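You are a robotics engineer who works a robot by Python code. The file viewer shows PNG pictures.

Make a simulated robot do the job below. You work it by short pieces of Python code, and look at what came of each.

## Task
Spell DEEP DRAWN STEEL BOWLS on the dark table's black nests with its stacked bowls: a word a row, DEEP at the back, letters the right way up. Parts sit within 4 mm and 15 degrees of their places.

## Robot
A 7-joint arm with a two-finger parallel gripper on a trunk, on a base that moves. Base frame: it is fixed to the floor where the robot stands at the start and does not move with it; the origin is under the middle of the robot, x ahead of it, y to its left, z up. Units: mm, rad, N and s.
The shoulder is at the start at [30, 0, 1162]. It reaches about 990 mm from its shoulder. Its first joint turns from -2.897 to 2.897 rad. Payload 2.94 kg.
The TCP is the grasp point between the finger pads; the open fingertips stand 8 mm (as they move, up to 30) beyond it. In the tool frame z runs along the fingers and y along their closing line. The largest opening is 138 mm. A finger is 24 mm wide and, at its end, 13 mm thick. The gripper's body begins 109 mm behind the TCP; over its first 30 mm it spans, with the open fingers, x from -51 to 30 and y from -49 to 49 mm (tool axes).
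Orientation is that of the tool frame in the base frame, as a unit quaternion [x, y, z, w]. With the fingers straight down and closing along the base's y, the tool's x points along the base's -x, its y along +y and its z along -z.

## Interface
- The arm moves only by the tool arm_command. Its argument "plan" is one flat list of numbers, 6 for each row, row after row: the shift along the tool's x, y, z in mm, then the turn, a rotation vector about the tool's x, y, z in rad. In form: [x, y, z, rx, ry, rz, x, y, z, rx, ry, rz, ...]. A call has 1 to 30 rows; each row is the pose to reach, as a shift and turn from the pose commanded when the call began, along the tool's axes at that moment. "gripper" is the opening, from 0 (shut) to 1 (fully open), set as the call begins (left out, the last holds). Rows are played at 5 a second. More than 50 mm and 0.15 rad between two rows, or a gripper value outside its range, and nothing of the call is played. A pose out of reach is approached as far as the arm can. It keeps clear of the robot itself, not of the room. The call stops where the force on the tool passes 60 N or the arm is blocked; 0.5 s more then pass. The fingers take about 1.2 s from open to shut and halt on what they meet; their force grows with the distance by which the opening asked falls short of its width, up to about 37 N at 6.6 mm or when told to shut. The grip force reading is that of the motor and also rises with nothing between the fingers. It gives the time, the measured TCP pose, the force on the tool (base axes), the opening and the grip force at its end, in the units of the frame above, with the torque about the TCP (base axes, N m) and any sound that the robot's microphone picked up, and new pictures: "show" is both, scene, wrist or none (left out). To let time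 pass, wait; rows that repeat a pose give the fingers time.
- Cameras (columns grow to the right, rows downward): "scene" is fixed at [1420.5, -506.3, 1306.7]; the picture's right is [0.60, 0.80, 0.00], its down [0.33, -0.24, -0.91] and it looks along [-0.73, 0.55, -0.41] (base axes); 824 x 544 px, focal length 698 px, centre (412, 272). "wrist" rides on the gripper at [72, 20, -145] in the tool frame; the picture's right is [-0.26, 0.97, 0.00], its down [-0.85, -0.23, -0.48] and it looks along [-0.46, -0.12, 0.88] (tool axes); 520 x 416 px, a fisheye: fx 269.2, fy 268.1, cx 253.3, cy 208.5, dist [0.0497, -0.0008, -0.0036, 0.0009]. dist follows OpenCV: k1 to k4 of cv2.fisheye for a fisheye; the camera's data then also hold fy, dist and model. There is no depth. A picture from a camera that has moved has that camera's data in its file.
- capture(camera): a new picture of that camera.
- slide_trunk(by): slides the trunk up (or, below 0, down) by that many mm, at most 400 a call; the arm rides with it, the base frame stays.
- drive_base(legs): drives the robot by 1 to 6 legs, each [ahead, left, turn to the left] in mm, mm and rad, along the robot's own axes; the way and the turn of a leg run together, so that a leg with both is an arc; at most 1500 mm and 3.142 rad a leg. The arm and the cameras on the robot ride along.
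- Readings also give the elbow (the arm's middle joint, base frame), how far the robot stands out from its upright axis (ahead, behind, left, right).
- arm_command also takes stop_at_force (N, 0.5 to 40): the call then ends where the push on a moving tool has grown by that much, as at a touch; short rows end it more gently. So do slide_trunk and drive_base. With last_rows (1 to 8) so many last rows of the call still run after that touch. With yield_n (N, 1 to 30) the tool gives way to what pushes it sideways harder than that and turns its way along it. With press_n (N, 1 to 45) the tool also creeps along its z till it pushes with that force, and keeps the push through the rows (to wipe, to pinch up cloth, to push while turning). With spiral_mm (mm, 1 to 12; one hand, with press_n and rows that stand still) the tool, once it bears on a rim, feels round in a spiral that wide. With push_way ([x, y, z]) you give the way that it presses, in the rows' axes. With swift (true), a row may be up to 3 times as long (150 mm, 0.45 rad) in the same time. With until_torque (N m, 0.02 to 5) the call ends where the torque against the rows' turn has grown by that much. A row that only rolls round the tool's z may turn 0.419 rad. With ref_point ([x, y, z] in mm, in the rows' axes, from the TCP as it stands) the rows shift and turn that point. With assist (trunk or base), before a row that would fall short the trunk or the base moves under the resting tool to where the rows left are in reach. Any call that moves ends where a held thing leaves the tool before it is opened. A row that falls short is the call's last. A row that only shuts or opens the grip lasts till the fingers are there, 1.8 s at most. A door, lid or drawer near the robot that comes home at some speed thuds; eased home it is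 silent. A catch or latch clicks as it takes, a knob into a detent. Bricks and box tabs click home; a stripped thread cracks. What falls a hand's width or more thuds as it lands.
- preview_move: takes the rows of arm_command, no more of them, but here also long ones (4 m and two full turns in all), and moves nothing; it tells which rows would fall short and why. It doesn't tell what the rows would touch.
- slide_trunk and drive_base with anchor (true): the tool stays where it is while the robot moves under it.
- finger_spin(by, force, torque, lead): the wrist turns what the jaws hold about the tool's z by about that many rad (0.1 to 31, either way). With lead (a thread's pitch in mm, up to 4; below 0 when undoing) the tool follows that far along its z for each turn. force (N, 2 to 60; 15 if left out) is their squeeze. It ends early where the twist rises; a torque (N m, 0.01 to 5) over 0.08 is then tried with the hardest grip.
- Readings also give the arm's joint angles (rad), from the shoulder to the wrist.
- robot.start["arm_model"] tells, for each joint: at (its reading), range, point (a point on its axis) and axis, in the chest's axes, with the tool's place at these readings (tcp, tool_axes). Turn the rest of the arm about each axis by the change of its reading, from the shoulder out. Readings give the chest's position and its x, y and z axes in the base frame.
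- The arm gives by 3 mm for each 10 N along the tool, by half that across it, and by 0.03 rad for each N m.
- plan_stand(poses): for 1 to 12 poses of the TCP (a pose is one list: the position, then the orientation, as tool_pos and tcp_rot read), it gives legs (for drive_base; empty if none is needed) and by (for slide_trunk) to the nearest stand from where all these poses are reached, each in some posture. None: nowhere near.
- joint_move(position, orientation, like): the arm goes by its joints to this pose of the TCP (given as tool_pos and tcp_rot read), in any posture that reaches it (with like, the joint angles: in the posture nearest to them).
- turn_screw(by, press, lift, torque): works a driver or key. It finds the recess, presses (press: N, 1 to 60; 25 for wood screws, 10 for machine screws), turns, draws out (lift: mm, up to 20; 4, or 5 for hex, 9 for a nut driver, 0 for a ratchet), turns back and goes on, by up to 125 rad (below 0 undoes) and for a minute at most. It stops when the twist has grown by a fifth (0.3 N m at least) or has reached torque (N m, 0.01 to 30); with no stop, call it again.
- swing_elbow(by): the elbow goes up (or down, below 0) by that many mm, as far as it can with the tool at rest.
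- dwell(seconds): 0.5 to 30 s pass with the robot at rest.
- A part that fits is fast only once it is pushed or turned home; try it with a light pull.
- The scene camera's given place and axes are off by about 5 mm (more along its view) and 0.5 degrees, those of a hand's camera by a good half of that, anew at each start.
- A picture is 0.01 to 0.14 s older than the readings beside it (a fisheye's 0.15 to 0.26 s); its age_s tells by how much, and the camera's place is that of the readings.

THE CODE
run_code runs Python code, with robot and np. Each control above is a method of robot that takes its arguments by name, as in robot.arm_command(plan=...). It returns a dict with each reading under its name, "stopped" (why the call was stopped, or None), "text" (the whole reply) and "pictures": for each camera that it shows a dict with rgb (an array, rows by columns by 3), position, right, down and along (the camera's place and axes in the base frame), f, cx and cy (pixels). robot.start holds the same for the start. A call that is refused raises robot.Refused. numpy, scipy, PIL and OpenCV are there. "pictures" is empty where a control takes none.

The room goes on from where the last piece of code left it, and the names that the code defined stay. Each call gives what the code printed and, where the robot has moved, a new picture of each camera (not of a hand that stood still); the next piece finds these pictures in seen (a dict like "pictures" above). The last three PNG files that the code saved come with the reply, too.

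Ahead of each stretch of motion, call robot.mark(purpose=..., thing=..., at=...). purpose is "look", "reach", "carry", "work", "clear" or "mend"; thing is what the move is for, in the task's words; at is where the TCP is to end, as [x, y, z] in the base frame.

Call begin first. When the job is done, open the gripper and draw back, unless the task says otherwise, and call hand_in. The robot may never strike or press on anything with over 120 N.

Request:
begin()

```text
The code runs in /workdir/runs/start0.
t: 0.0
tool_pos: [373.6, -279.7, 1155.1]
tcp_rot: [0.001, 1.0, 0.001, 0.0]
ft_force: [-0.1, -1.2, 0.3]
moment: [0.01, -0.02, 0.03]
gripper_width: 137.9
finger_force: 0.1
joint angles: [0.738, 0.187, 0.061, 1.719, -0.012, 1.236, -0.674]
elbow: [108.0, -66.3, 1510.6]
trunk travel left (down, up): [-383.0, 71.0]
robot x, y, heading: [0.8, 0.4, 0.001]
stands out: [424.0, 283.0, 283.0, 373.0]
chest position: [0.4, -0.0, 1162.9]
chest axes: [[1.0, 0.0, 0.0], [0.0, 1.0, 0.0], [0.0, 0.0, 1.0]]
at 0 s; pictures: scene, wrist
```

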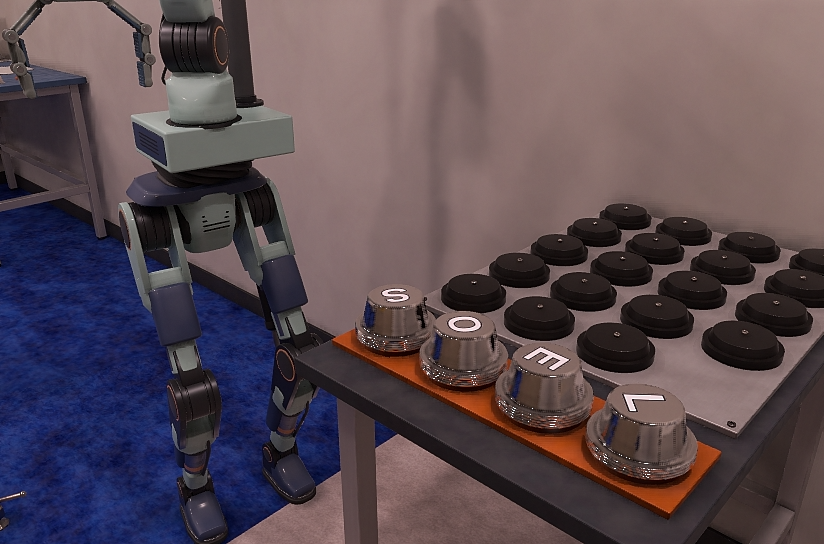

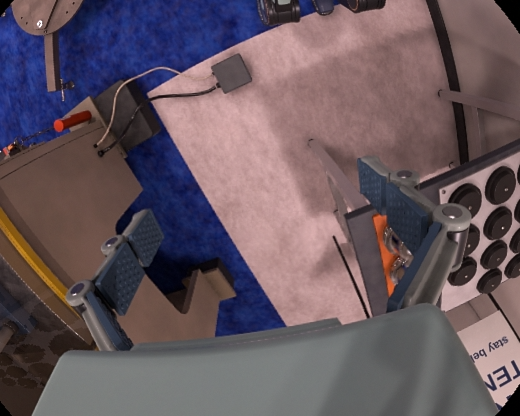

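```python
import json
from PIL import Image
print({k:(v if k!='pictures' else None) for k,v in robot.start.items()})
P=robot.start['pictures']
for k,v in P.items():
    print(k,{a:b for a,b in v.items() if a!='rgb'})
im=Image.fromarray(P['scene']['rgb'])
im.save('s0.png')
im.crop((300,180,824,544)).resize((1572,1092),Image.LANCZOS).save('a.png')
Image.fromarray(P['wrist']['rgb']).resize((1300,1040),Image.LANCZOS).save('b.png')
```

```text
{'stopped': None, 'text': 't: 0.0\ntool_pos: [373.6, -279.7, 1155.1]\ntcp_rot: [0.001, 1.0, 0.001, 0.0]\nft_force: [-0.1, -1.2, 0.3]\nmoment: [0.01, -0.02, 0.03]\ngripper_width: 137.9\nfinger_force: 0.1\njoint angles: [0.738, 0.187, 0.061, 1.719, -0.012, 1.236, -0.674]\nelbow: [108.0, -66.3, 1510.6]\ntrunk travel left (down, up): [-383.0, 71.0]\nrobot x, y, heading: [0.8, 0.4, 0.001]\nstands out: [424.0, 283.0, 283.0, 373.0]\nchest position: [0.4, -0.0, 1162.9]\nchest axes: [[1.0, 0.0, 0.0], [0.0, 1.0, 0.0], [0.0, 0.0, 1.0]]', 't': 0.0, 'tool_pos': [373.6, -279.7, 1155.1], 'tcp_rot': [0.001, 1.0, 0.001, 0.0], 'ft_force': [-0.1, -1.2, 0.3], 'moment': [0.01, -0.02, 0.03], 'gripper_width': 137.9, 'finger_force': 0.1, 'joint angles': [0.738, 0.187, 0.061, 1.719, -0.012, 1.236, -0.674], 'elbow': [108.0, -66.3, 1510.6], 'trunk travel left (down, up)': [-383.0, 71.0], 'robot x, y, heading': [0.8, 0.4, 0.001], 'stands out': [424.0, 283.0, 283.0, 373.0], 'chest position': [0.4, -0.0, 1162.9], 'chest axes': [[1.0, 0.0, 0.0], [0.0, 1.0, 0.0], [0.0, 0.0, 1.0]], 'pictures': None, 'arm_model': {'at': [0.7381, 0.18692, 0.06161, 1.71897, -0.01204, 1.23622, -0.67352], 'range': [[-2.86234, 2.86234], [-1.46608, 2.05949], [-2.56563, 2.56563], [0.03491, 2.56563], [-2.86234, 2.86234], [-2.00713, 2.00713], [-3.00197, 3.00197]], 'point': [[30.0, 0.0, -140.0],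 [30.0, 0.0, 0.0], [44.9, -13.5, 106.1], [105.7, -66.0, 347.4], [196.9, -139.4, 342.9], [372.6, -279.6, 264.7], [372.6, -279.6, 194.7]], 'axis': [[0.0, 0.0, -1.0], [0.6729, 0.7397, 0.0], [0.1375, -0.125, 0.9826], [0.6269, 0.779, 0.0115], [0.7382, -0.5892, -0.3285], [0.6238, 0.7816, 0.0001], [-0.0001, 0.0001, -1.0]], 'slides': [False, False, False, False, False, False, False], 'tcp': [372.6, -279.5, -7.3], 'tool_axes': [[-1.0, 0.0, 0.0001], [0.0, 1.0, 0.0001], [-0.0001, 0.0001, -1.0]]}}
scene {'position': array([1420.5, -506.3, 1306.7]), 'right': array([0.5983, 0.8013, 0.    ]), 'down': array([ 0.3265, -0.2438, -0.9132]), 'along': array([-0.7317,  0.5464, -0.4075]), 'f': 697.8, 'cx': 412.0, 'cy': 272.0, 'age_s': 0.064}
wrist {'position': array([ 300. , -260.3, 1300. ]), 'right': array([2.630e-01, 9.648e-01, 5.000e-04]), 'down': array([ 0.8479, -0.2315,  0.4769]), 'along': array([ 0.4602, -0.125 , -0.8789]), 'f': 269.2, 'cx': 253.3, 'cy': 208.5, 'fy': 268.1, 'dist': array([ 0.0497, -0.0008, -0.0036,  0.0009]), 'model': 'fisheye', 'age_s': 0.201}
at 0 s; pictures: s0.png, a.png, b.png
```

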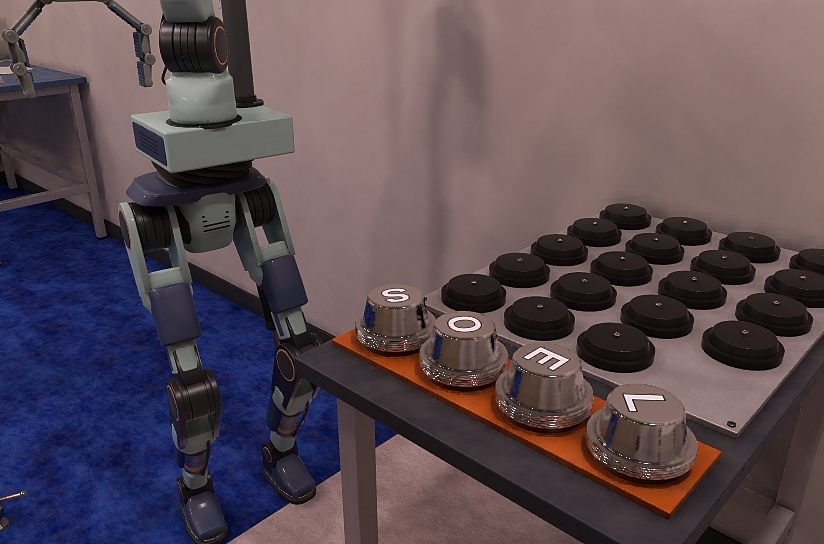

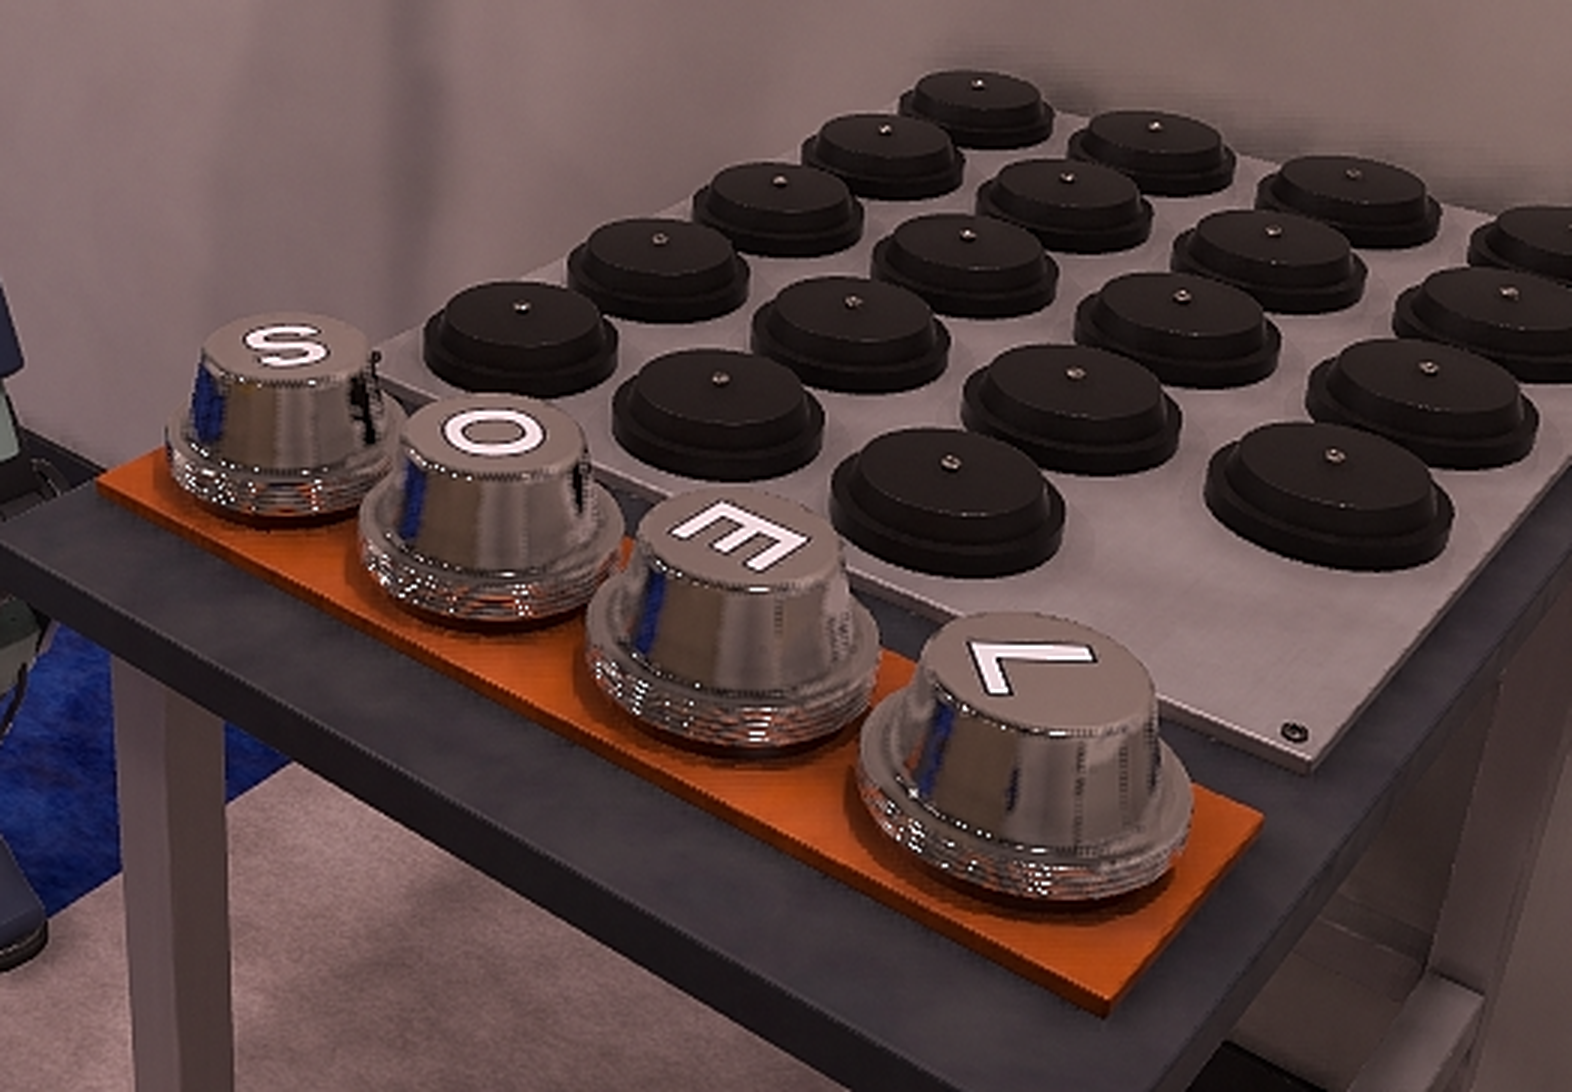

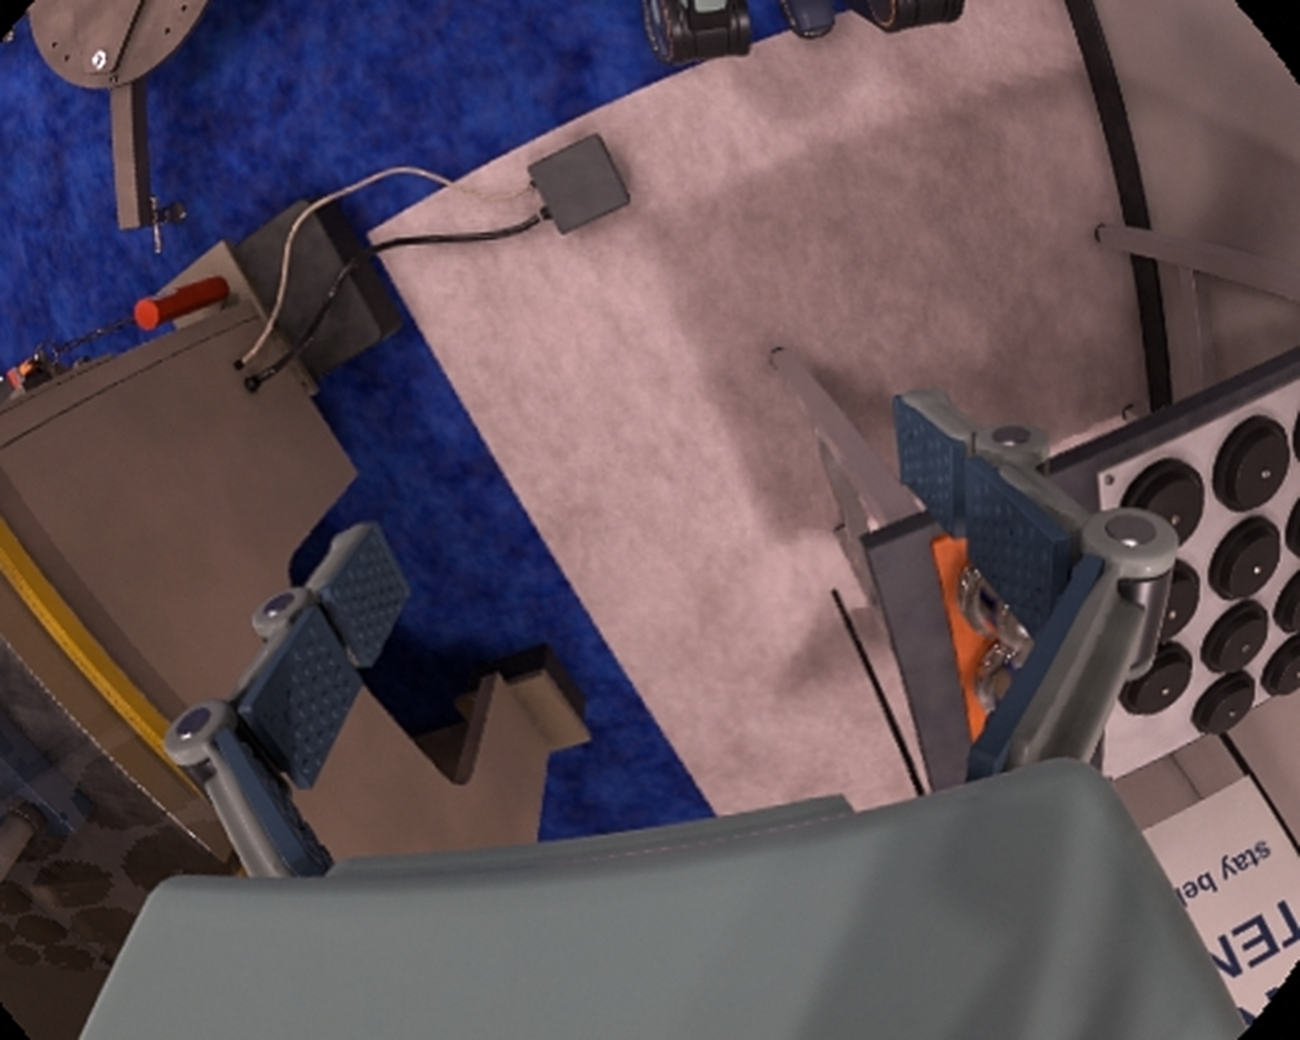

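```python
import cv2
from scipy.spatial.transform import Rotation as Rot
from scipy.optimize import least_squares
def camR(c):
    return np.array([c['right'],c['down'],c['along']]).T
def ray(c,u,v):
    if c.get('model')=='fisheye':
        K=np.array([[c['f'],0,c['cx']],[0,c['fy'],c['cy']],[0,0,1.]])
        x=(u-c['cx'])/c['f']; y=(v-c['cy'])/c['fy']
        td=np.hypot(x,y); k=c['dist']; t=td
        for _ in range(20):
            f=t*(1+k[0]*t**2+k[1]*t**4+k[2]*t**6+k[3]*t**8)-td
            df=1+3*k[0]*t**2+5*k[1]*t**4+7*k[2]*t**6+9*k[3]*t**8
            t-=f/df
        d=np.array([np.sin(t)*x/td,np.sin(t)*y/td,np.cos(t)])
    else:
        d=np.array([(u-c['cx'])/c['f'],(v-c['cy'])/c['f'],1.])
    d=camR(c)@d
    return np.array(c['position'],float),d/np.linalg.norm(d)
def proj(c,p):
    p=np.asarray(p,float)
    q=(p-c['position'])@camR(c)
    if c.get('model')=='fisheye':
        r=np.hypot(q[...,0],q[...,1])+1e-12; t=np.arctan2(r,q[...,2]); k=c['dist']
        td=t*(1+k[0]*t**2+k[1]*t**4+k[2]*t**6+k[3]*t**8)
        return np.stack([c['cx']+c['f']*td*q[...,0]/r,c['cy']+c['fy']*td*q[...,1]/r],-1)
    return np.stack([c['cx']+c['f']*q[...,0]/q[...,2],c['cy']+c['f']*q[...,1]/q[...,2]],-1)
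def onz(c,u,v,z):
    o,d=ray(c,u,v); return o+d*(z-o[2])/d[2]
def tri(rs):
    A=np.zeros((3,3));b=np.zeros(3)
    for o,d in rs:
        M=np.eye(3)-np.outer(d,d);A+=M;b+=M@o
    p=np.linalg.solve(A,b)
    return p,[np.linalg.norm(np.cross(p-o,d)) for o,d in rs]
S0=P['scene'];W0=P['wrist']
def sa(u,v): return (300+(u+.5)/3-.5,180+(v+.5)/3-.5)
def wb(u,v): return ((u+.5)/2.5-.5,(v+.5)/2.5-.5)
for name,s,w in [('table corner',(-10,535),(862,540)),('orange corner',(97,481),(932,542)),('nest r4 c4',(659,239),(1266,473)),('r3c4',(853,302),(1258,568)),('r2c4',(1075,374),(1246,645)),('r1c4',(1334,456),(1232,711)),('r2c5',(951,462),(1171,689))]:
    print(name,tri([ray(S0,*sa(*s)),ray(W0,*wb(*w))]))
```

```text
table corner (array([ 640.31874579, -133.53175889,  792.29693139]), [np.float64(5.623830545734826), np.float64(5.623830545734747)])
orange corner (array([649.00129409, -75.6703969 , 807.62639591]), [np.float64(1.8869853519350444), np.float64(1.8869853519349504)])
nest r4 c4 (array([651.7041203 , 296.8707755 , 841.64966241]), [np.float64(0.6467130301777788), np.float64(0.6467130301777722)])
r3c4 (array([774.98834536, 318.41352326, 841.80229967]), [np.float64(0.6831682690161758), np.float64(0.6831682690160656)])
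r2c4 (array([897.0903002 , 339.98271216, 841.05877249]), [np.float64(0.036794414622490064), np.float64(0.03679441462240908)])
r1c4 (array([1020.79862417,  358.74449726,  842.6209741 ]), [np.float64(0.9300910937815229), np.float64(0.9300910937817441)])
r2c5 (array([917.89312752, 219.65652901, 842.96383229]), [np.float64(2.2709441018279946), np.float64(2.270944101827957)])
at 0 s; pictures: none, as the robot has not moved
```

```python
np.set_printoptions(precision=1,suppress=True,linewidth=160)
pts={(3,4):(521,307),(3,3):(659,239),(3,2):(780,181),(3,1):(884,130),(3,0):(978,84),
(2,4):(720,379),(2,3):(853,302),(2,2):(967,235),(2,1):(1067,178),(2,0):(1155,126),
(1,4):(951,462),(1,3):(1075,374),(1,2):(1182,295),(1,1):(1273,231),(1,0):(1353,174),
(0,3):(1334,456),(0,2):(1428,368),(0,1):(1509,293)}
for k,v in pts.items(): print(k,onz(S0,*sa(*v),842))
for k,v in dict(S=(286,345),O=(494,432),E=(740,537),L=(1042,670)).items():
    print(k,[onz(S0,*sa(*v),z) for z in (870,880,890)])
for v in [(97,481),(1108,1003),(1263,818)]: print(onz(S0,*sa(*v),806))
im.crop((340,270,520,400)).resize((1440,1040),Image.BICUBIC).save('a.png')
im.crop((485,330,725,510)).resize((1440,1080),Image.BICUBIC).save('b.png')
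```

```text
(3, 4) [675.3 171.4 842. ]
(3, 3) [653.1 295.  842. ]
(3, 2) [632.4 417.9 842. ]
(3, 1) [610.8 539.7 842. ]
(3, 0) [588.9 664.  842. ]
(2, 4) [797.1 194.  842. ]
(2, 3) [776.  316.7 842. ]
(2, 2) [754.  439.9 842. ]
(2, 1) [733.6 561.8 842. ]
(2, 0) [711.2 686.8 842. ]
(1, 4) [918.5 217.  842. ]
(1, 3) [898.1 338.3 842. ]
(1, 2) [875.2 464.5 842. ]
(1, 1) [855.1 585.2 842. ]
(1, 0) [834.3 707.8 842. ]
(0, 3) [1019.7  361.9  842. ]
(0, 2) [998.9 484.4 842. ]
(0, 1) [978.5 607.2 842. ]
S [array([685.6,  12.1, 870. ]), array([702.4,   0.2, 880. ]), array([719.3, -11.6, 890. ])]
O [array([811.4,  34.6, 870. ]), array([825.4,  22.2, 880. ]), array([839.3,   9.8, 890. ])]
E [array([937.6,  55.7, 870. ]), array([948.7,  42.8, 880. ]), array([959.8,  30. , 890. ])]
L [array([1066.8,   74.9,  870. ]), array([1074.9,   61.6,  880. ]), array([1083. ,   48.3,  890. ])]
[645.5 -71.9 806. ]
[1145.3   17.1  806. ]
[1122.7  145.6  806. ]
at 0 s; pictures: a.png, b.png
```

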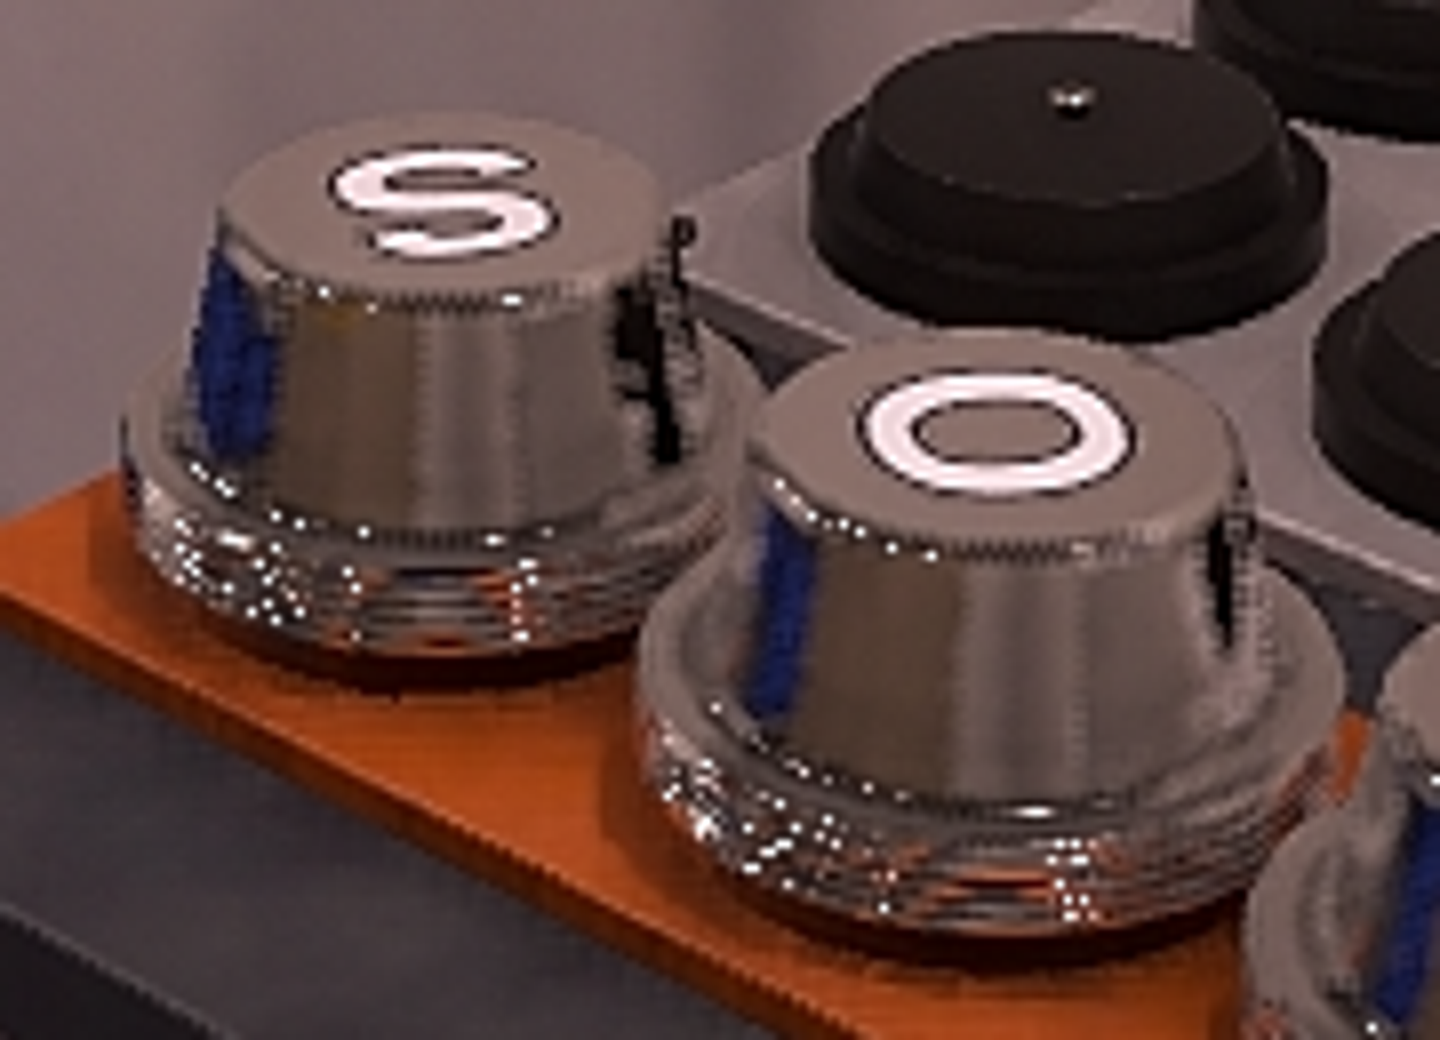

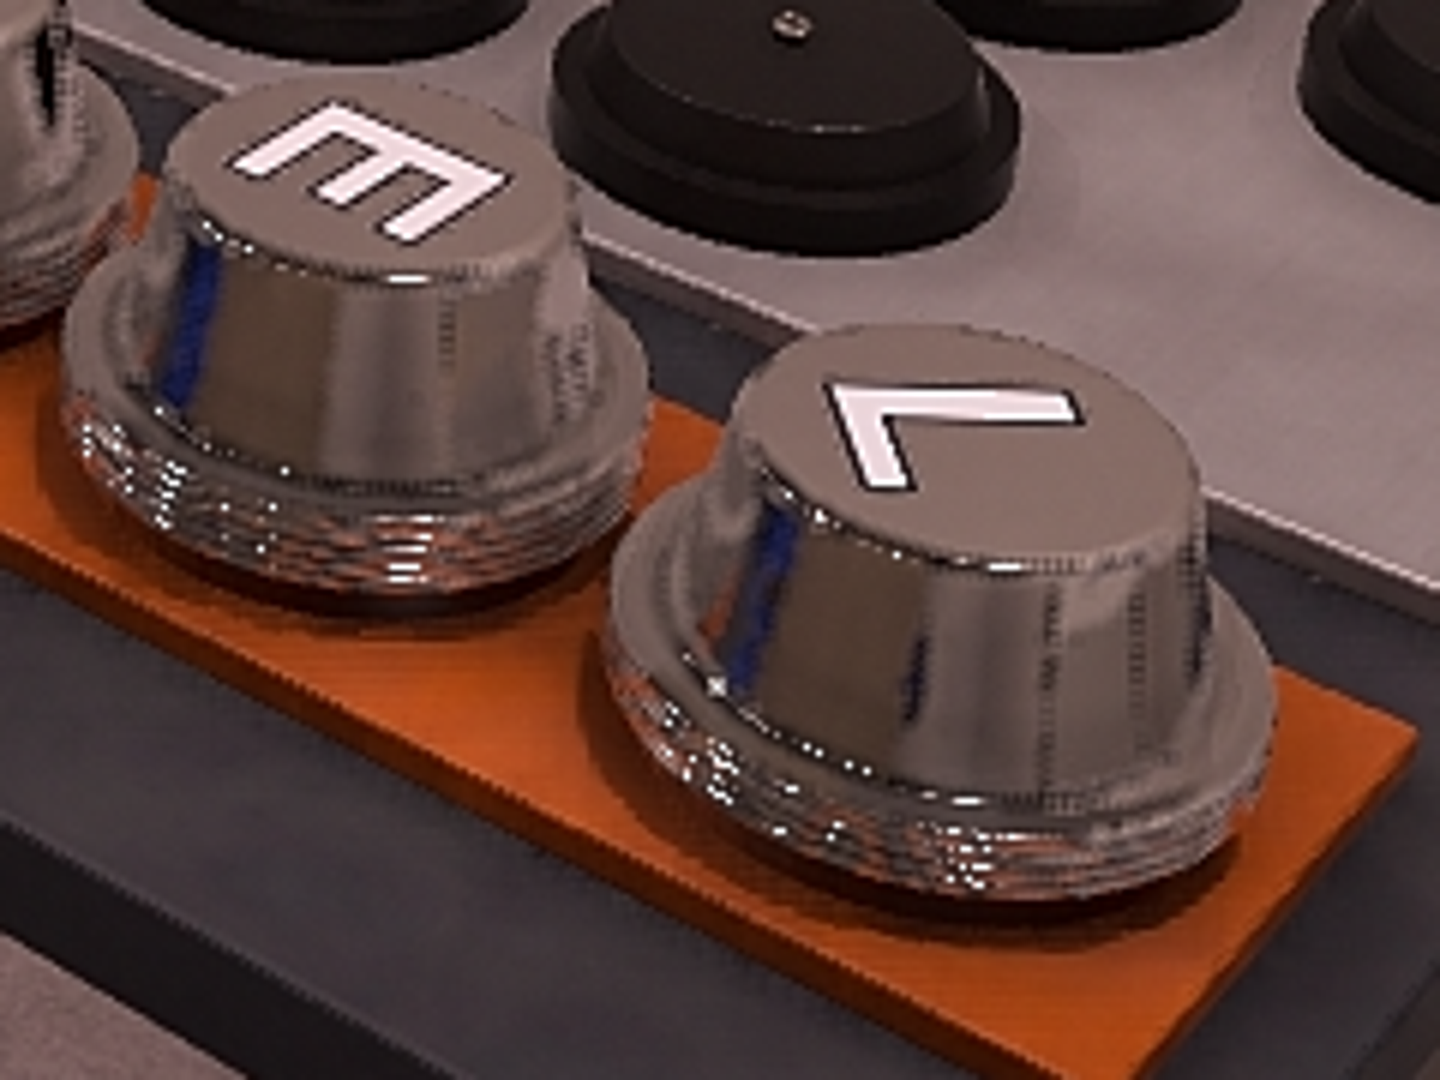

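```python
keys=list(pts)
def gridfit(c,z):
    X=np.array([onz(c,*sa(*pts[k]),z)[:2] for k in keys])
    G=np.array([[(3-k[0]),(4-k[1])] for k in keys],float)
    def res(p):
        R=np.array([[np.cos(p[2]),-np.sin(p[2])],[np.sin(p[2]),np.cos(p[2])]])
        return (p[:2]+(G*p[3:5])@R.T-X).ravel()
    s=least_squares(res,[675,171,.17,125,125]);return s.x,np.abs(s.fun).max()
for z in (838,842): 
    x,e=gridfit(S0,z);print(z,x,np.degrees(x[2]),e)
x,_=gridfit(S0,842)
O=x[:2].copy();TH=x[2]
def T(u,v,z=0): return np.array([O[0]+u*np.cos(TH)-v*np.sin(TH),O[1]+u*np.sin(TH)+v*np.cos(TH),z])
def Ti(p):
    d=np.array(p[:2])-O; return np.array([d[0]*np.cos(TH)+d[1]*np.sin(TH),-d[0]*np.sin(TH)+d[1]*np.cos(TH),p[2] if len(p)>2 else 0])
R0=Rot.from_quat([0,1,0,0])
def ori(yaw,tilt=0):  # heading in base frame, tilt outward (deg)
    return Rot.from_euler('z',yaw,degrees=True)*Rot.from_euler('y',-tilt,degrees=True)*R0
print(ori(0,20).as_matrix()[:,2])
print('table corner',Ti(onz(S0,*sa(-10,535),800)),Ti(onz(S0,*sa(1108,1003),810)))
for f in [(205,540),(222,535),(185,490),(300,503),(312,495),(265,450)]: print('foot',onz(S0,*f,0))
def pose(u,v,z,yaw=0,tilt=0): return list(T(u,v,z))+list(ori(np.degrees(TH)+yaw,tilt).as_quat())
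for name,ps in [('all',[pose(0,-175,860),pose(375,-175,860),pose(375,500,850),pose(0,500,850)]),
 ('farstack',[pose(375,-175,860)]),('farnest',[pose(375,500,850)]),('farnest2',[pose(375,250,850)]),
 ('near',[pose(0,-175,860),pose(0,500,850)]),
 ('both',[pose(375,-175,860),pose(375,125,850)]),
 ('tilt',[pose(0,-175,860,-30,20),pose(375,-175,860,-20,20),pose(375,500,850,20,20),pose(0,500,850,30,20)])]:
    r=robot.plan_stand(poses=[[float(a) for a in p] for p in ps]);print(name,r['text'])
```

```text
838 [669.  178.6   0.2 125.3 125.9] 10.040376292854441 2.707738993830958
842 [675.4 172.8   0.2 124.3 124.8] 10.04037624215396 2.6846305707347824
[ 0.3  0.  -0.9]
table corner [ -78.1 -296.3  800. ] [ 436.9 -239.8  810. ]
foot [  69.8 -135.7    0. ]
foot [ 79.3 -95.5   0. ]
foot [-134.3 -111.     0. ]
foot [ 95.7 114.2   0. ]
foot [ 88.1 154.5   0. ]
foot [-159.6  137.2    0. ]
all legs: None
by: None
farstack legs: [[825.0, -375.0, 0.0]]
by: 0.0
farnest legs: [[375.0, 375.0, 0.0]]
by: 0.0
farnest2 legs: [[375.0, 375.0, 0.0]]
by: 0.0
near legs: [[225.0, 225.0, 0.0]]
by: 0.0
both legs: [[375.0, 150.0, 0.0]]
by: 0.0
tilt legs: [[375.0, 300.0, 0.0]]
by: 0.0
at 0 s; pictures: scene, wrist
```

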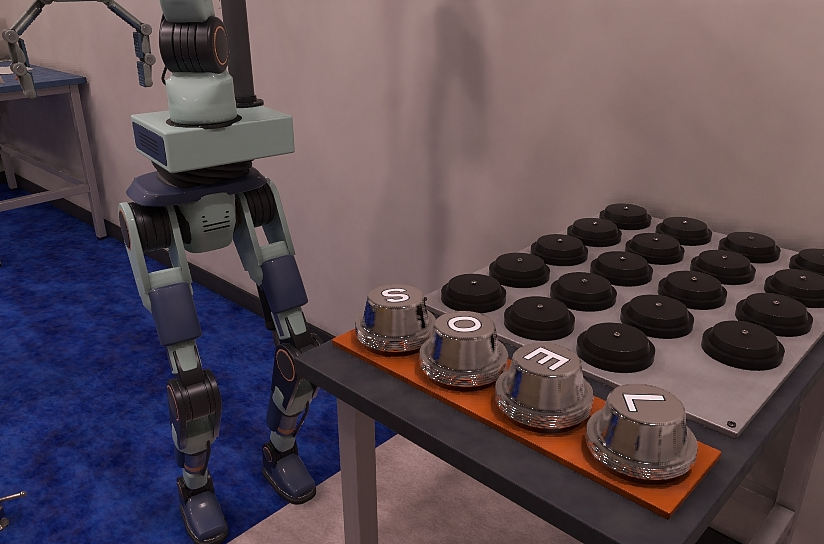

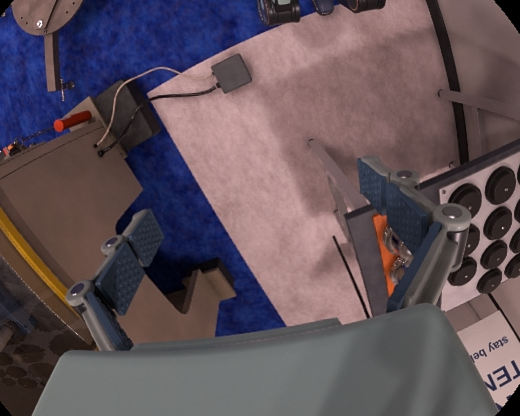

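```python
im.crop((100,60,340,544)).resize((720,1452),Image.BICUBIC).save('a.png')
def sym(pr,pl):
    def res(p): return np.r_[proj(S0,[p[0],-p[1],p[2]])-pr,proj(S0,[p[0],p[1],p[2]])-pl]
    s=least_squares(res,[100,100,900]);return s.x,s.fun
print('chest box top',sym(np.array([167,137]),np.array([293,115])))
print('chest box bottom',sym(np.array([168,172]),np.array([294,152])))
print('knee',sym(np.array([205,400]),np.array([305,362])))
print('toe',sym(np.array([212,542]),np.array([305,500])))
for u in (400,420,440,460,480,500):
  for v in (150,300):
    r=robot.plan_stand(poses=[[float(a) for a in pose(u,v,870)],[float(a) for a in pose(0,400,870)]]);l=r['legs']
    print(u,v,l,r['by'],Ti([l[0][0],l[0][1],0]) if l else None)
```

```text
chest box top (array([ 190.2,  124.1, 1028. ]), array([-0.3, -2.2,  0.3,  2.4]))
chest box bottom (array([176.7, 127.1, 957.4]), array([ 0.1,  0.5, -0.1, -0.5]))
knee (array([174.7, 119.6, 466. ]), array([-0.4, -1. ,  0.4,  1.1]))
toe (array([ 97.9, 127. ,   8.1]), array([ 0.4,  0.9, -0.5, -1. ]))
400 150 [[375.0, 300.0, 0.0]] 0.0 [-273.6  177.6    0. ]
400 300 [[375.0, 375.0, 0.0]] 0.0 [-260.5  251.5    0. ]
420 150 [[375.0, 300.0, 0.0]] 0.0 [-273.6  177.6    0. ]
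420 300 [[375.0, 375.0, 0.0]] 0.0 [-260.5  251.5    0. ]
440 150 [[450.0, 300.0, 0.0]] -300.0 [-199.8  164.6    0. ]
440 300 [[375.0, 375.0, 0.0]] 0.0 [-260.5  251.5    0. ]
460 150 None None None
460 300 None None None
480 150 None None None
480 300 None None None
500 150 None None None
500 300 None None None
at 0 s; pictures: scene, wrist, a.png
```

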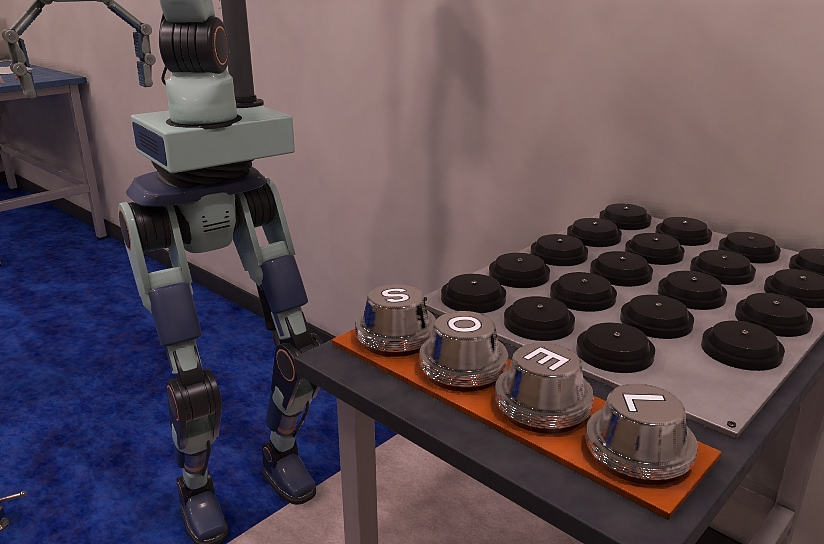

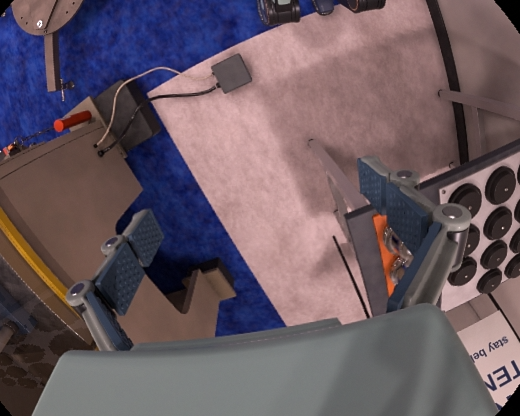

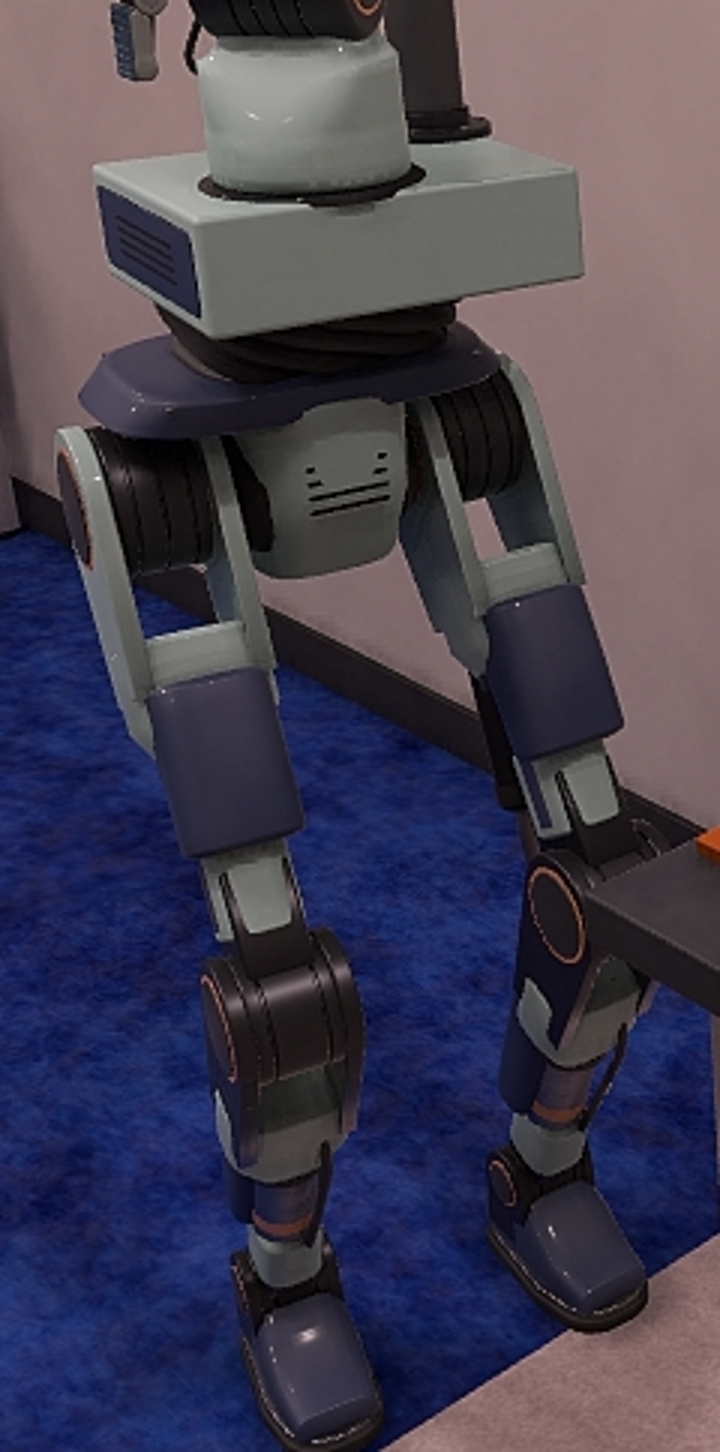

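```python
print('floor box',onz(W0,*wb(580,185),20))
goal=T(-270,130)[:2]-np.array([0.8,0.4]); dth=TH-0.001
h=dth/2
leg=np.array([[np.cos(h),np.sin(h)],[-np.sin(h),np.cos(h)]])@goal*(h/np.sin(h))
print(leg,dth)
robot.mark(purpose="reach",thing="stacked bowls",at=[float(a) for a in T(103,-150,1155)])
r=robot.drive_base(legs=[[float(leg[0]),float(leg[1]),float(dth)]])
print(r['text']); print(Ti(r['robot x, y, heading']),Ti(r['tool_pos']))
```

```text
floor box [ 273.9 -353.5   20. ]
[407.2 219. ] 0.17423762356460207
t: 3.0
tool_pos: [796.3, 37.1, 1154.9]
tcp_rot: [-0.081, 0.997, 0.0, 0.0]
ft_force: [0.9, -0.5, 0.5]
moment: [-0.04, -0.02, -0.01]
gripper_width: 137.9
finger_force: 0.0
joint angles: [0.738, 0.187, 0.061, 1.719, -0.012, 1.236, -0.674]
elbow: [498.8, 204.3, 1509.5]
trunk travel left (down, up): [-383.0, 71.0]
robot x, y, heading: [386.9, 254.4, 0.162]
stands out: [424.0, 283.0, 283.0, 372.0]
chest position: [385.2, 252.7, 1161.7]
chest axes: [[0.9868, 0.1618, -0.0004], [-0.1618, 0.9868, -0.0002], [0.0003, 0.0002, 1.0]]
[-269.9  130.7    0.2] [  95.4 -154.7 1154.9]
at 3 s; pictures: scene, wrist
```

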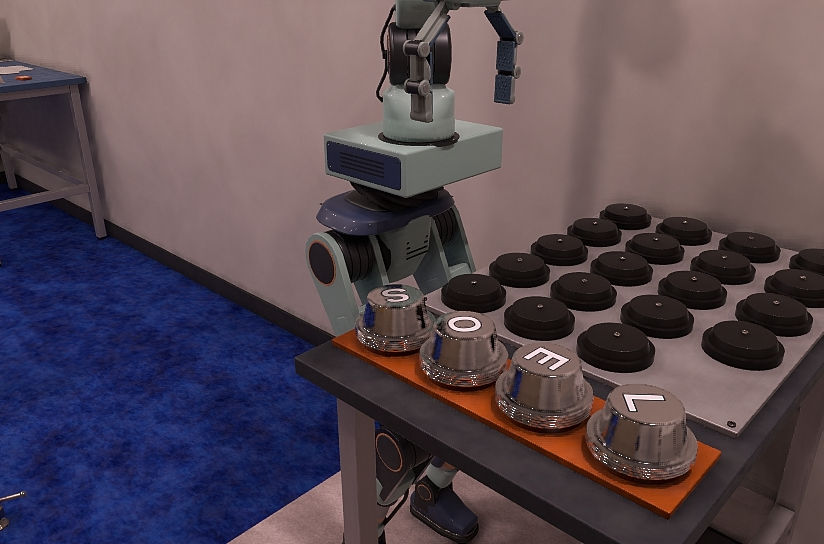

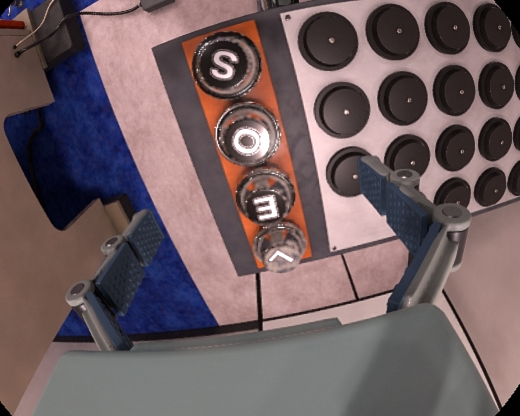

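```python
last=r
W1=seen['wrist'];S1=seen['scene'];r1=r
print({a:b for a,b in W1.items() if a!='rgb'})
print(repr(r['tool_pos']),repr(r['tcp_rot']))
np.set_printoptions(precision=4)
print(W1['position'],W1['right'],W1['down'],W1['along'])
np.set_printoptions(precision=2)
def up(c,box,s):
    return Image.fromarray(c['rgb']).crop(box).resize(((box[2]-box[0])*s,(box[3]-box[1])*s),Image.BICUBIC)
from PIL import ImageDraw
def overlay(c,box,s,curves=(),marks=(),name='a.png',gain=1):
    I=up(c,box,s)
    if gain!=1: I=Image.fromarray((255*(np.asarray(I)/255.)**(1/gain)).astype(np.uint8))
    d=ImageDraw.Draw(I)
    f=lambda q:((q[...,0]-box[0]+.5)*s-.5,(q[...,1]-box[1]+.5)*s-.5)
    for cv in curves:
        x,y=f(proj(c,cv))
        for a,b in zip(x,y): d.ellipse([a-.8,b-.8,a+.8,b+.8],fill=(0,255,0))
    for m in marks:
        x,y=f(proj(c,np.array(m))); d.ellipse([x-3,y-3,x+3,y+3],outline=(255,0,0))
    if name: I.save(name)
    return I
overlay(W1,(160,0,520,290),4,marks=[T(125*i,125*j,842) for i in range(4) for j in range(5)]+[T(125*i,-174,881) for i in range(4)])
```

```text
{'position': array([ 722.1,   43.9, 1300.8]), 'right': array([ 0.1,  1. , -0. ]), 'down': array([ 0.9, -0.1,  0.5]), 'along': array([ 0.5, -0. , -0.9]), 'f': 269.2, 'cx': 253.3, 'cy': 208.5, 'fy': 268.1, 'dist': array([ 0., -0., -0.,  0.]), 'model': 'fisheye', 'age_s': 0.18}
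[796.3, 37.1, 1154.9] [-0.081, 0.997, 0.0, 0.0]
[ 722.1   43.9 1300.8] [ 0.1027  0.9947 -0.0005] [ 0.8744 -0.0901  0.4767] [ 0.4742 -0.0494 -0.879 ]
at 3 s; pictures: a.png
```

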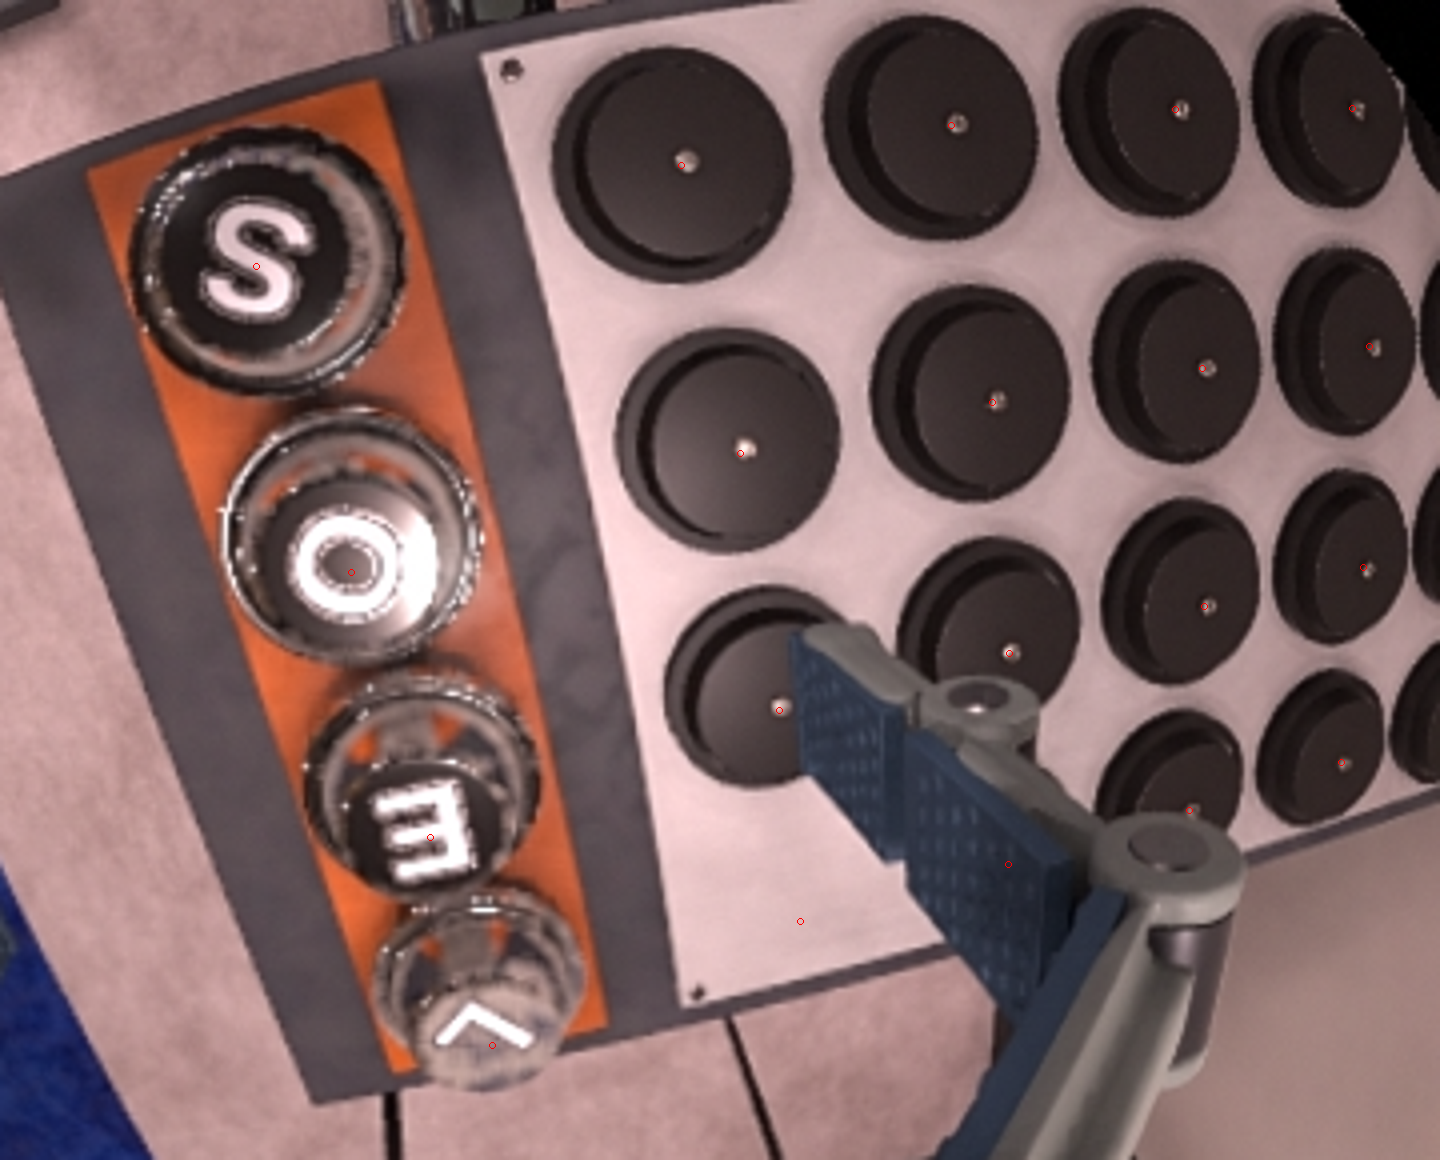

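```python
def blob(c,uv,rad=3):
    g=c['rgb'].astype(float).mean(2);u,v=uv
    for _ in range(3):
        x0,y0=int(round(u)),int(round(v))
        if x0-rad-1<0 or y0-rad-1<0 or x0+rad+2>g.shape[1] or y0+rad+2>g.shape[0]: return None
        w=g[y0-rad-1:y0+rad+2,x0-rad-1:x0+rad+2];Y,X=np.mgrid[y0-rad-1:y0+rad+2,x0-rad-1:x0+rad+2]
        d=np.hypot(X-u,Y-v); ring=w[(d>rad)&(d<=rad+1.3)]
        bg=np.median(ring)
        if ring.max()-bg>40 or bg>110: 
            if _==2: return None
        m=np.clip(w-bg-8,0,45)*(d<=rad)
        if m.sum()<30: return None
        u,v=(m*X).sum()/m.sum(),(m*Y).sum()/m.sum()
    return np.array([u,v])
NESTS=[(i,j) for i in range(4) for j in range(5) if (i,j)!=(3,0)]
obs=[]
def addobs(c,kind,guessc=None,skip=(),rad=3,z=842):
    n=0
    for (i,j) in NESTS:
        if (i,j) in skip: continue
        p=proj(guessc or c,T(125*i,125*j,z)); b=blob(c,p,rad)
        if b is not None and np.linalg.norm(b-p)<3.5: obs.append((c,kind,(i,j),b)); n+=1
    return n
print(addobs(S0,'s',rad=4),addobs(W0,'w',rad=2),addobs(W1,'w',skip=[(3,1)]))
def corr(c,e):
    R=camR(c);U,_,Vt=np.linalg.svd(R);R=U@Vt
    R2=R@Rot.from_rotvec(e[3:]).as_matrix()
    d=dict(c);d['position']=c['position']+R@e[:3];d['right'],d['down'],d['along']=R2.T
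    return d
def gp(p,i,j):
    return np.array([p[0]+i*p[4]*np.cos(p[3])-j*p[5]*np.sin(p[3]),p[1]+i*p[4]*np.sin(p[3])+j*p[5]*np.cos(p[3]),p[2]])
def bares(p):
    out=[]
    for c,kind,(i,j),b in obs:
        cc=corr(c,p[6:12] if kind=='s' else p[12:18])
        out+=list((proj(cc,gp(p,i,j))-b)/0.35)
    out+=list(p[6:9]/np.array([4,4,7]))+list(p[9:12]/0.007)+list(p[12:15]/2.5)+list(p[15:18]/0.004)+[(p[4]-p[5])/0.2]
    return np.array(out)
p0=np.r_[O,842,TH,125,125,np.zeros(12)]
s=least_squares(bares,p0,loss='soft_l1',x_scale=np.r_[1,1,1,.002,.3,.3,[1,1,1,.002,.002,.002]*2])
BA=s.x;np.set_printoptions(precision=4);print(BA,np.degrees(BA[3]));print(np.sqrt(np.diag(np.linalg.inv(s.jac.T@s.jac))));np.set_printoptions(precision=2)
print(np.sqrt(np.mean((s.fun[:2*len(obs)]*.35)**2)))
for o,e in zip(obs,s.fun[:2*len(obs)].reshape(-1,2)*.35):
    if np.hypot(*e)>.6: print(o[1],o[2],o[3],e)
```

```text
17 7 14
[669.8026 174.5265 839.5821   0.1728 125.8997 125.9635   0.9409   2.4196  -6.5276   0.002   -0.0027   0.0023  -0.0405  -1.1625  -1.2616   0.0012  -0.0004
  -0.0058] 9.897939813293288
[2.6607 2.2737 3.0318 0.0014 0.3225 0.3189 2.8742 3.0769 4.0785 0.0012 0.0018 0.0012 2.1721 2.6587 2.5712 0.0022 0.0021 0.0017]
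0.1666504306123362
w (3, 2) [457.24 203.39] [ 0.34 -0.79]
at 3 s; pictures: none, as the robot has not moved
```

```python
O=BA[:2].copy();TH=BA[3];PITCH=BA[4:6].mean();ZS=BA[2]
def cs(c): return corr(c,BA[6:12])
def cw(c): return corr(c,BA[12:18])
def circ(cen,r,n=90):
    a=np.linspace(0,2*np.pi,n,endpoint=False);return np.array(cen)+np.c_[r*np.cos(a),r*np.sin(a),0*a]
Sc=cs(S0)
def pb(u,v): return (485+(u+.5)/6-.5,330+(v+.5)/6-.5)
def pa(u,v): return (340+(u+.5)/8-.5,270+(v+.5)/8-.5)
def fitcirc(c,px,z):
    X=np.array([onz(c,*p,z)[:2] for p in px])
    s=least_squares(lambda p:np.hypot(*(X-p[:2]).T)-p[2],[*X.mean(0),40]);return Ti([*s.x[:2],z]),s.x[2],np.abs(s.fun).max()
tops={'L':[pb(*p) for p in [(735,400),(790,345),(900,323),(1050,342),(1160,412),(1198,480),(1160,540),(1015,565),(900,552),(780,485)]],
'E':[pb(*p) for p in [(168,150),(230,92),(340,73),(480,98),(570,180),(540,250),(405,277),(290,262),(205,222)]],
'O':[pa(*p) for p in [(752,430),(850,345),(980,330),(1130,350),(1235,440),(1180,525),(1050,550),(860,532),(780,485)]],
'S':[pa(*p) for p in [(222,205),(300,132),(440,113),(580,135),(660,200),(610,275),(510,298),(325,290),(250,255)]]}
for k,v in tops.items():
    for z in (872,876,880): print(k,fitcirc(Sc,v,z))
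Wc=cw(W1)
def pw(u,v): return (160+(u+.5)/4-.5,(v+.5)/4-.5)
for n,a,b in [('S',pa(442,202),pw(255,259)),('O',pa(996,433),pw(348,566)),('Lcorner',pb(827,383),pw(470,1002)),('Ecorner',pb(333,100),pw(462,780))]:
    p,e=tri([ray(Sc,*a),ray(Wc,*b)]);print(n,Ti(p),e)
for n,a,b in [('or1',sa(97,481),pw(89,172)),('or2',sa(1108,1003),pw(396,1073)),('or3',sa(1263,818),pw(607,1026)),('plate',sa(1310,762),pw(681,1007))]:
    p,e=tri([ray(Sc,*a),ray(Wc,*b)]);print(n,Ti(p),e)
```

```text
L (array([ 375.88, -173.86,  872.  ]), np.float64(39.103276884392656), np.float64(1.5372722173141895))
L (array([ 378.2 , -179.65,  876.  ]), np.float64(38.74383076321845), np.float64(1.5231412616894389))
L (array([ 380.52, -185.45,  880.  ]), np.float64(38.384384641999574), np.float64(1.5090103107753663))
E (array([ 245.96, -168.36,  872.  ]), np.float64(39.86678278053286), np.float64(0.805583742254683))
E (array([ 249.47, -174.2 ,  876.  ]), np.float64(39.500318341238994), np.float64(0.7981786353161837))
E (array([ 252.98, -180.05,  880.  ]), np.float64(39.133853902180455), np.float64(0.7907735270156309))
O (array([ 118.89, -169.36,  872.  ]), np.float64(39.46974455523966), np.float64(1.1932159925374108))
O (array([ 123.57, -175.19,  876.  ]), np.float64(39.10692978086854), np.float64(1.182247682026734))
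O (array([ 128.25, -181.03,  880.  ]), np.float64(38.74411500646915), np.float64(1.171279371624621))
S (array([  -9.1 , -169.28,  872.  ]), np.float64(39.39696115628512), np.float64(1.705458480766147))
S (array([  -3.24, -175.12,  876.  ]), np.float64(39.034815425638385), np.float64(1.6897815114394845))
S (array([   2.61, -180.95,  880.  ]), np.float64(38.67266968740814), np.float64(1.6741045718847332))
S [   0.1  -177.72  878.55] [np.float64(0.4865815538977352), np.float64(0.4865815538978748)]
O [ 125.99 -177.47  878.53] [np.float64(0.2807480604587751), np.float64(0.28074806045893663)]
Lcorner [ 351.8  -180.02  875.99] [np.float64(0.14601858832430928), np.float64(0.14601858832410974)]
Ecorner [ 230.33 -156.67  877.68] [np.float64(1.223699943010516), np.float64(1.2236999430102569)]
or1 [ -65.44 -242.38  806.98] [np.float64(0.4114372870207456), np.float64(0.41143728702085064)]
or2 [ 444.54 -242.01  807.38] [np.float64(0.5811382358126784), np.float64(0.5811382358126861)]
or3 [ 444.22 -112.59  807.71] [np.float64(0.22122627944419002), np.float64(0.2212262794440034)]
plate [443.89 -66.97 807.54] [np.float64(0.3046167960364782), np.float64(0.30461679603637315)]
at 3 s; pictures: none, as the robot has not moved
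```

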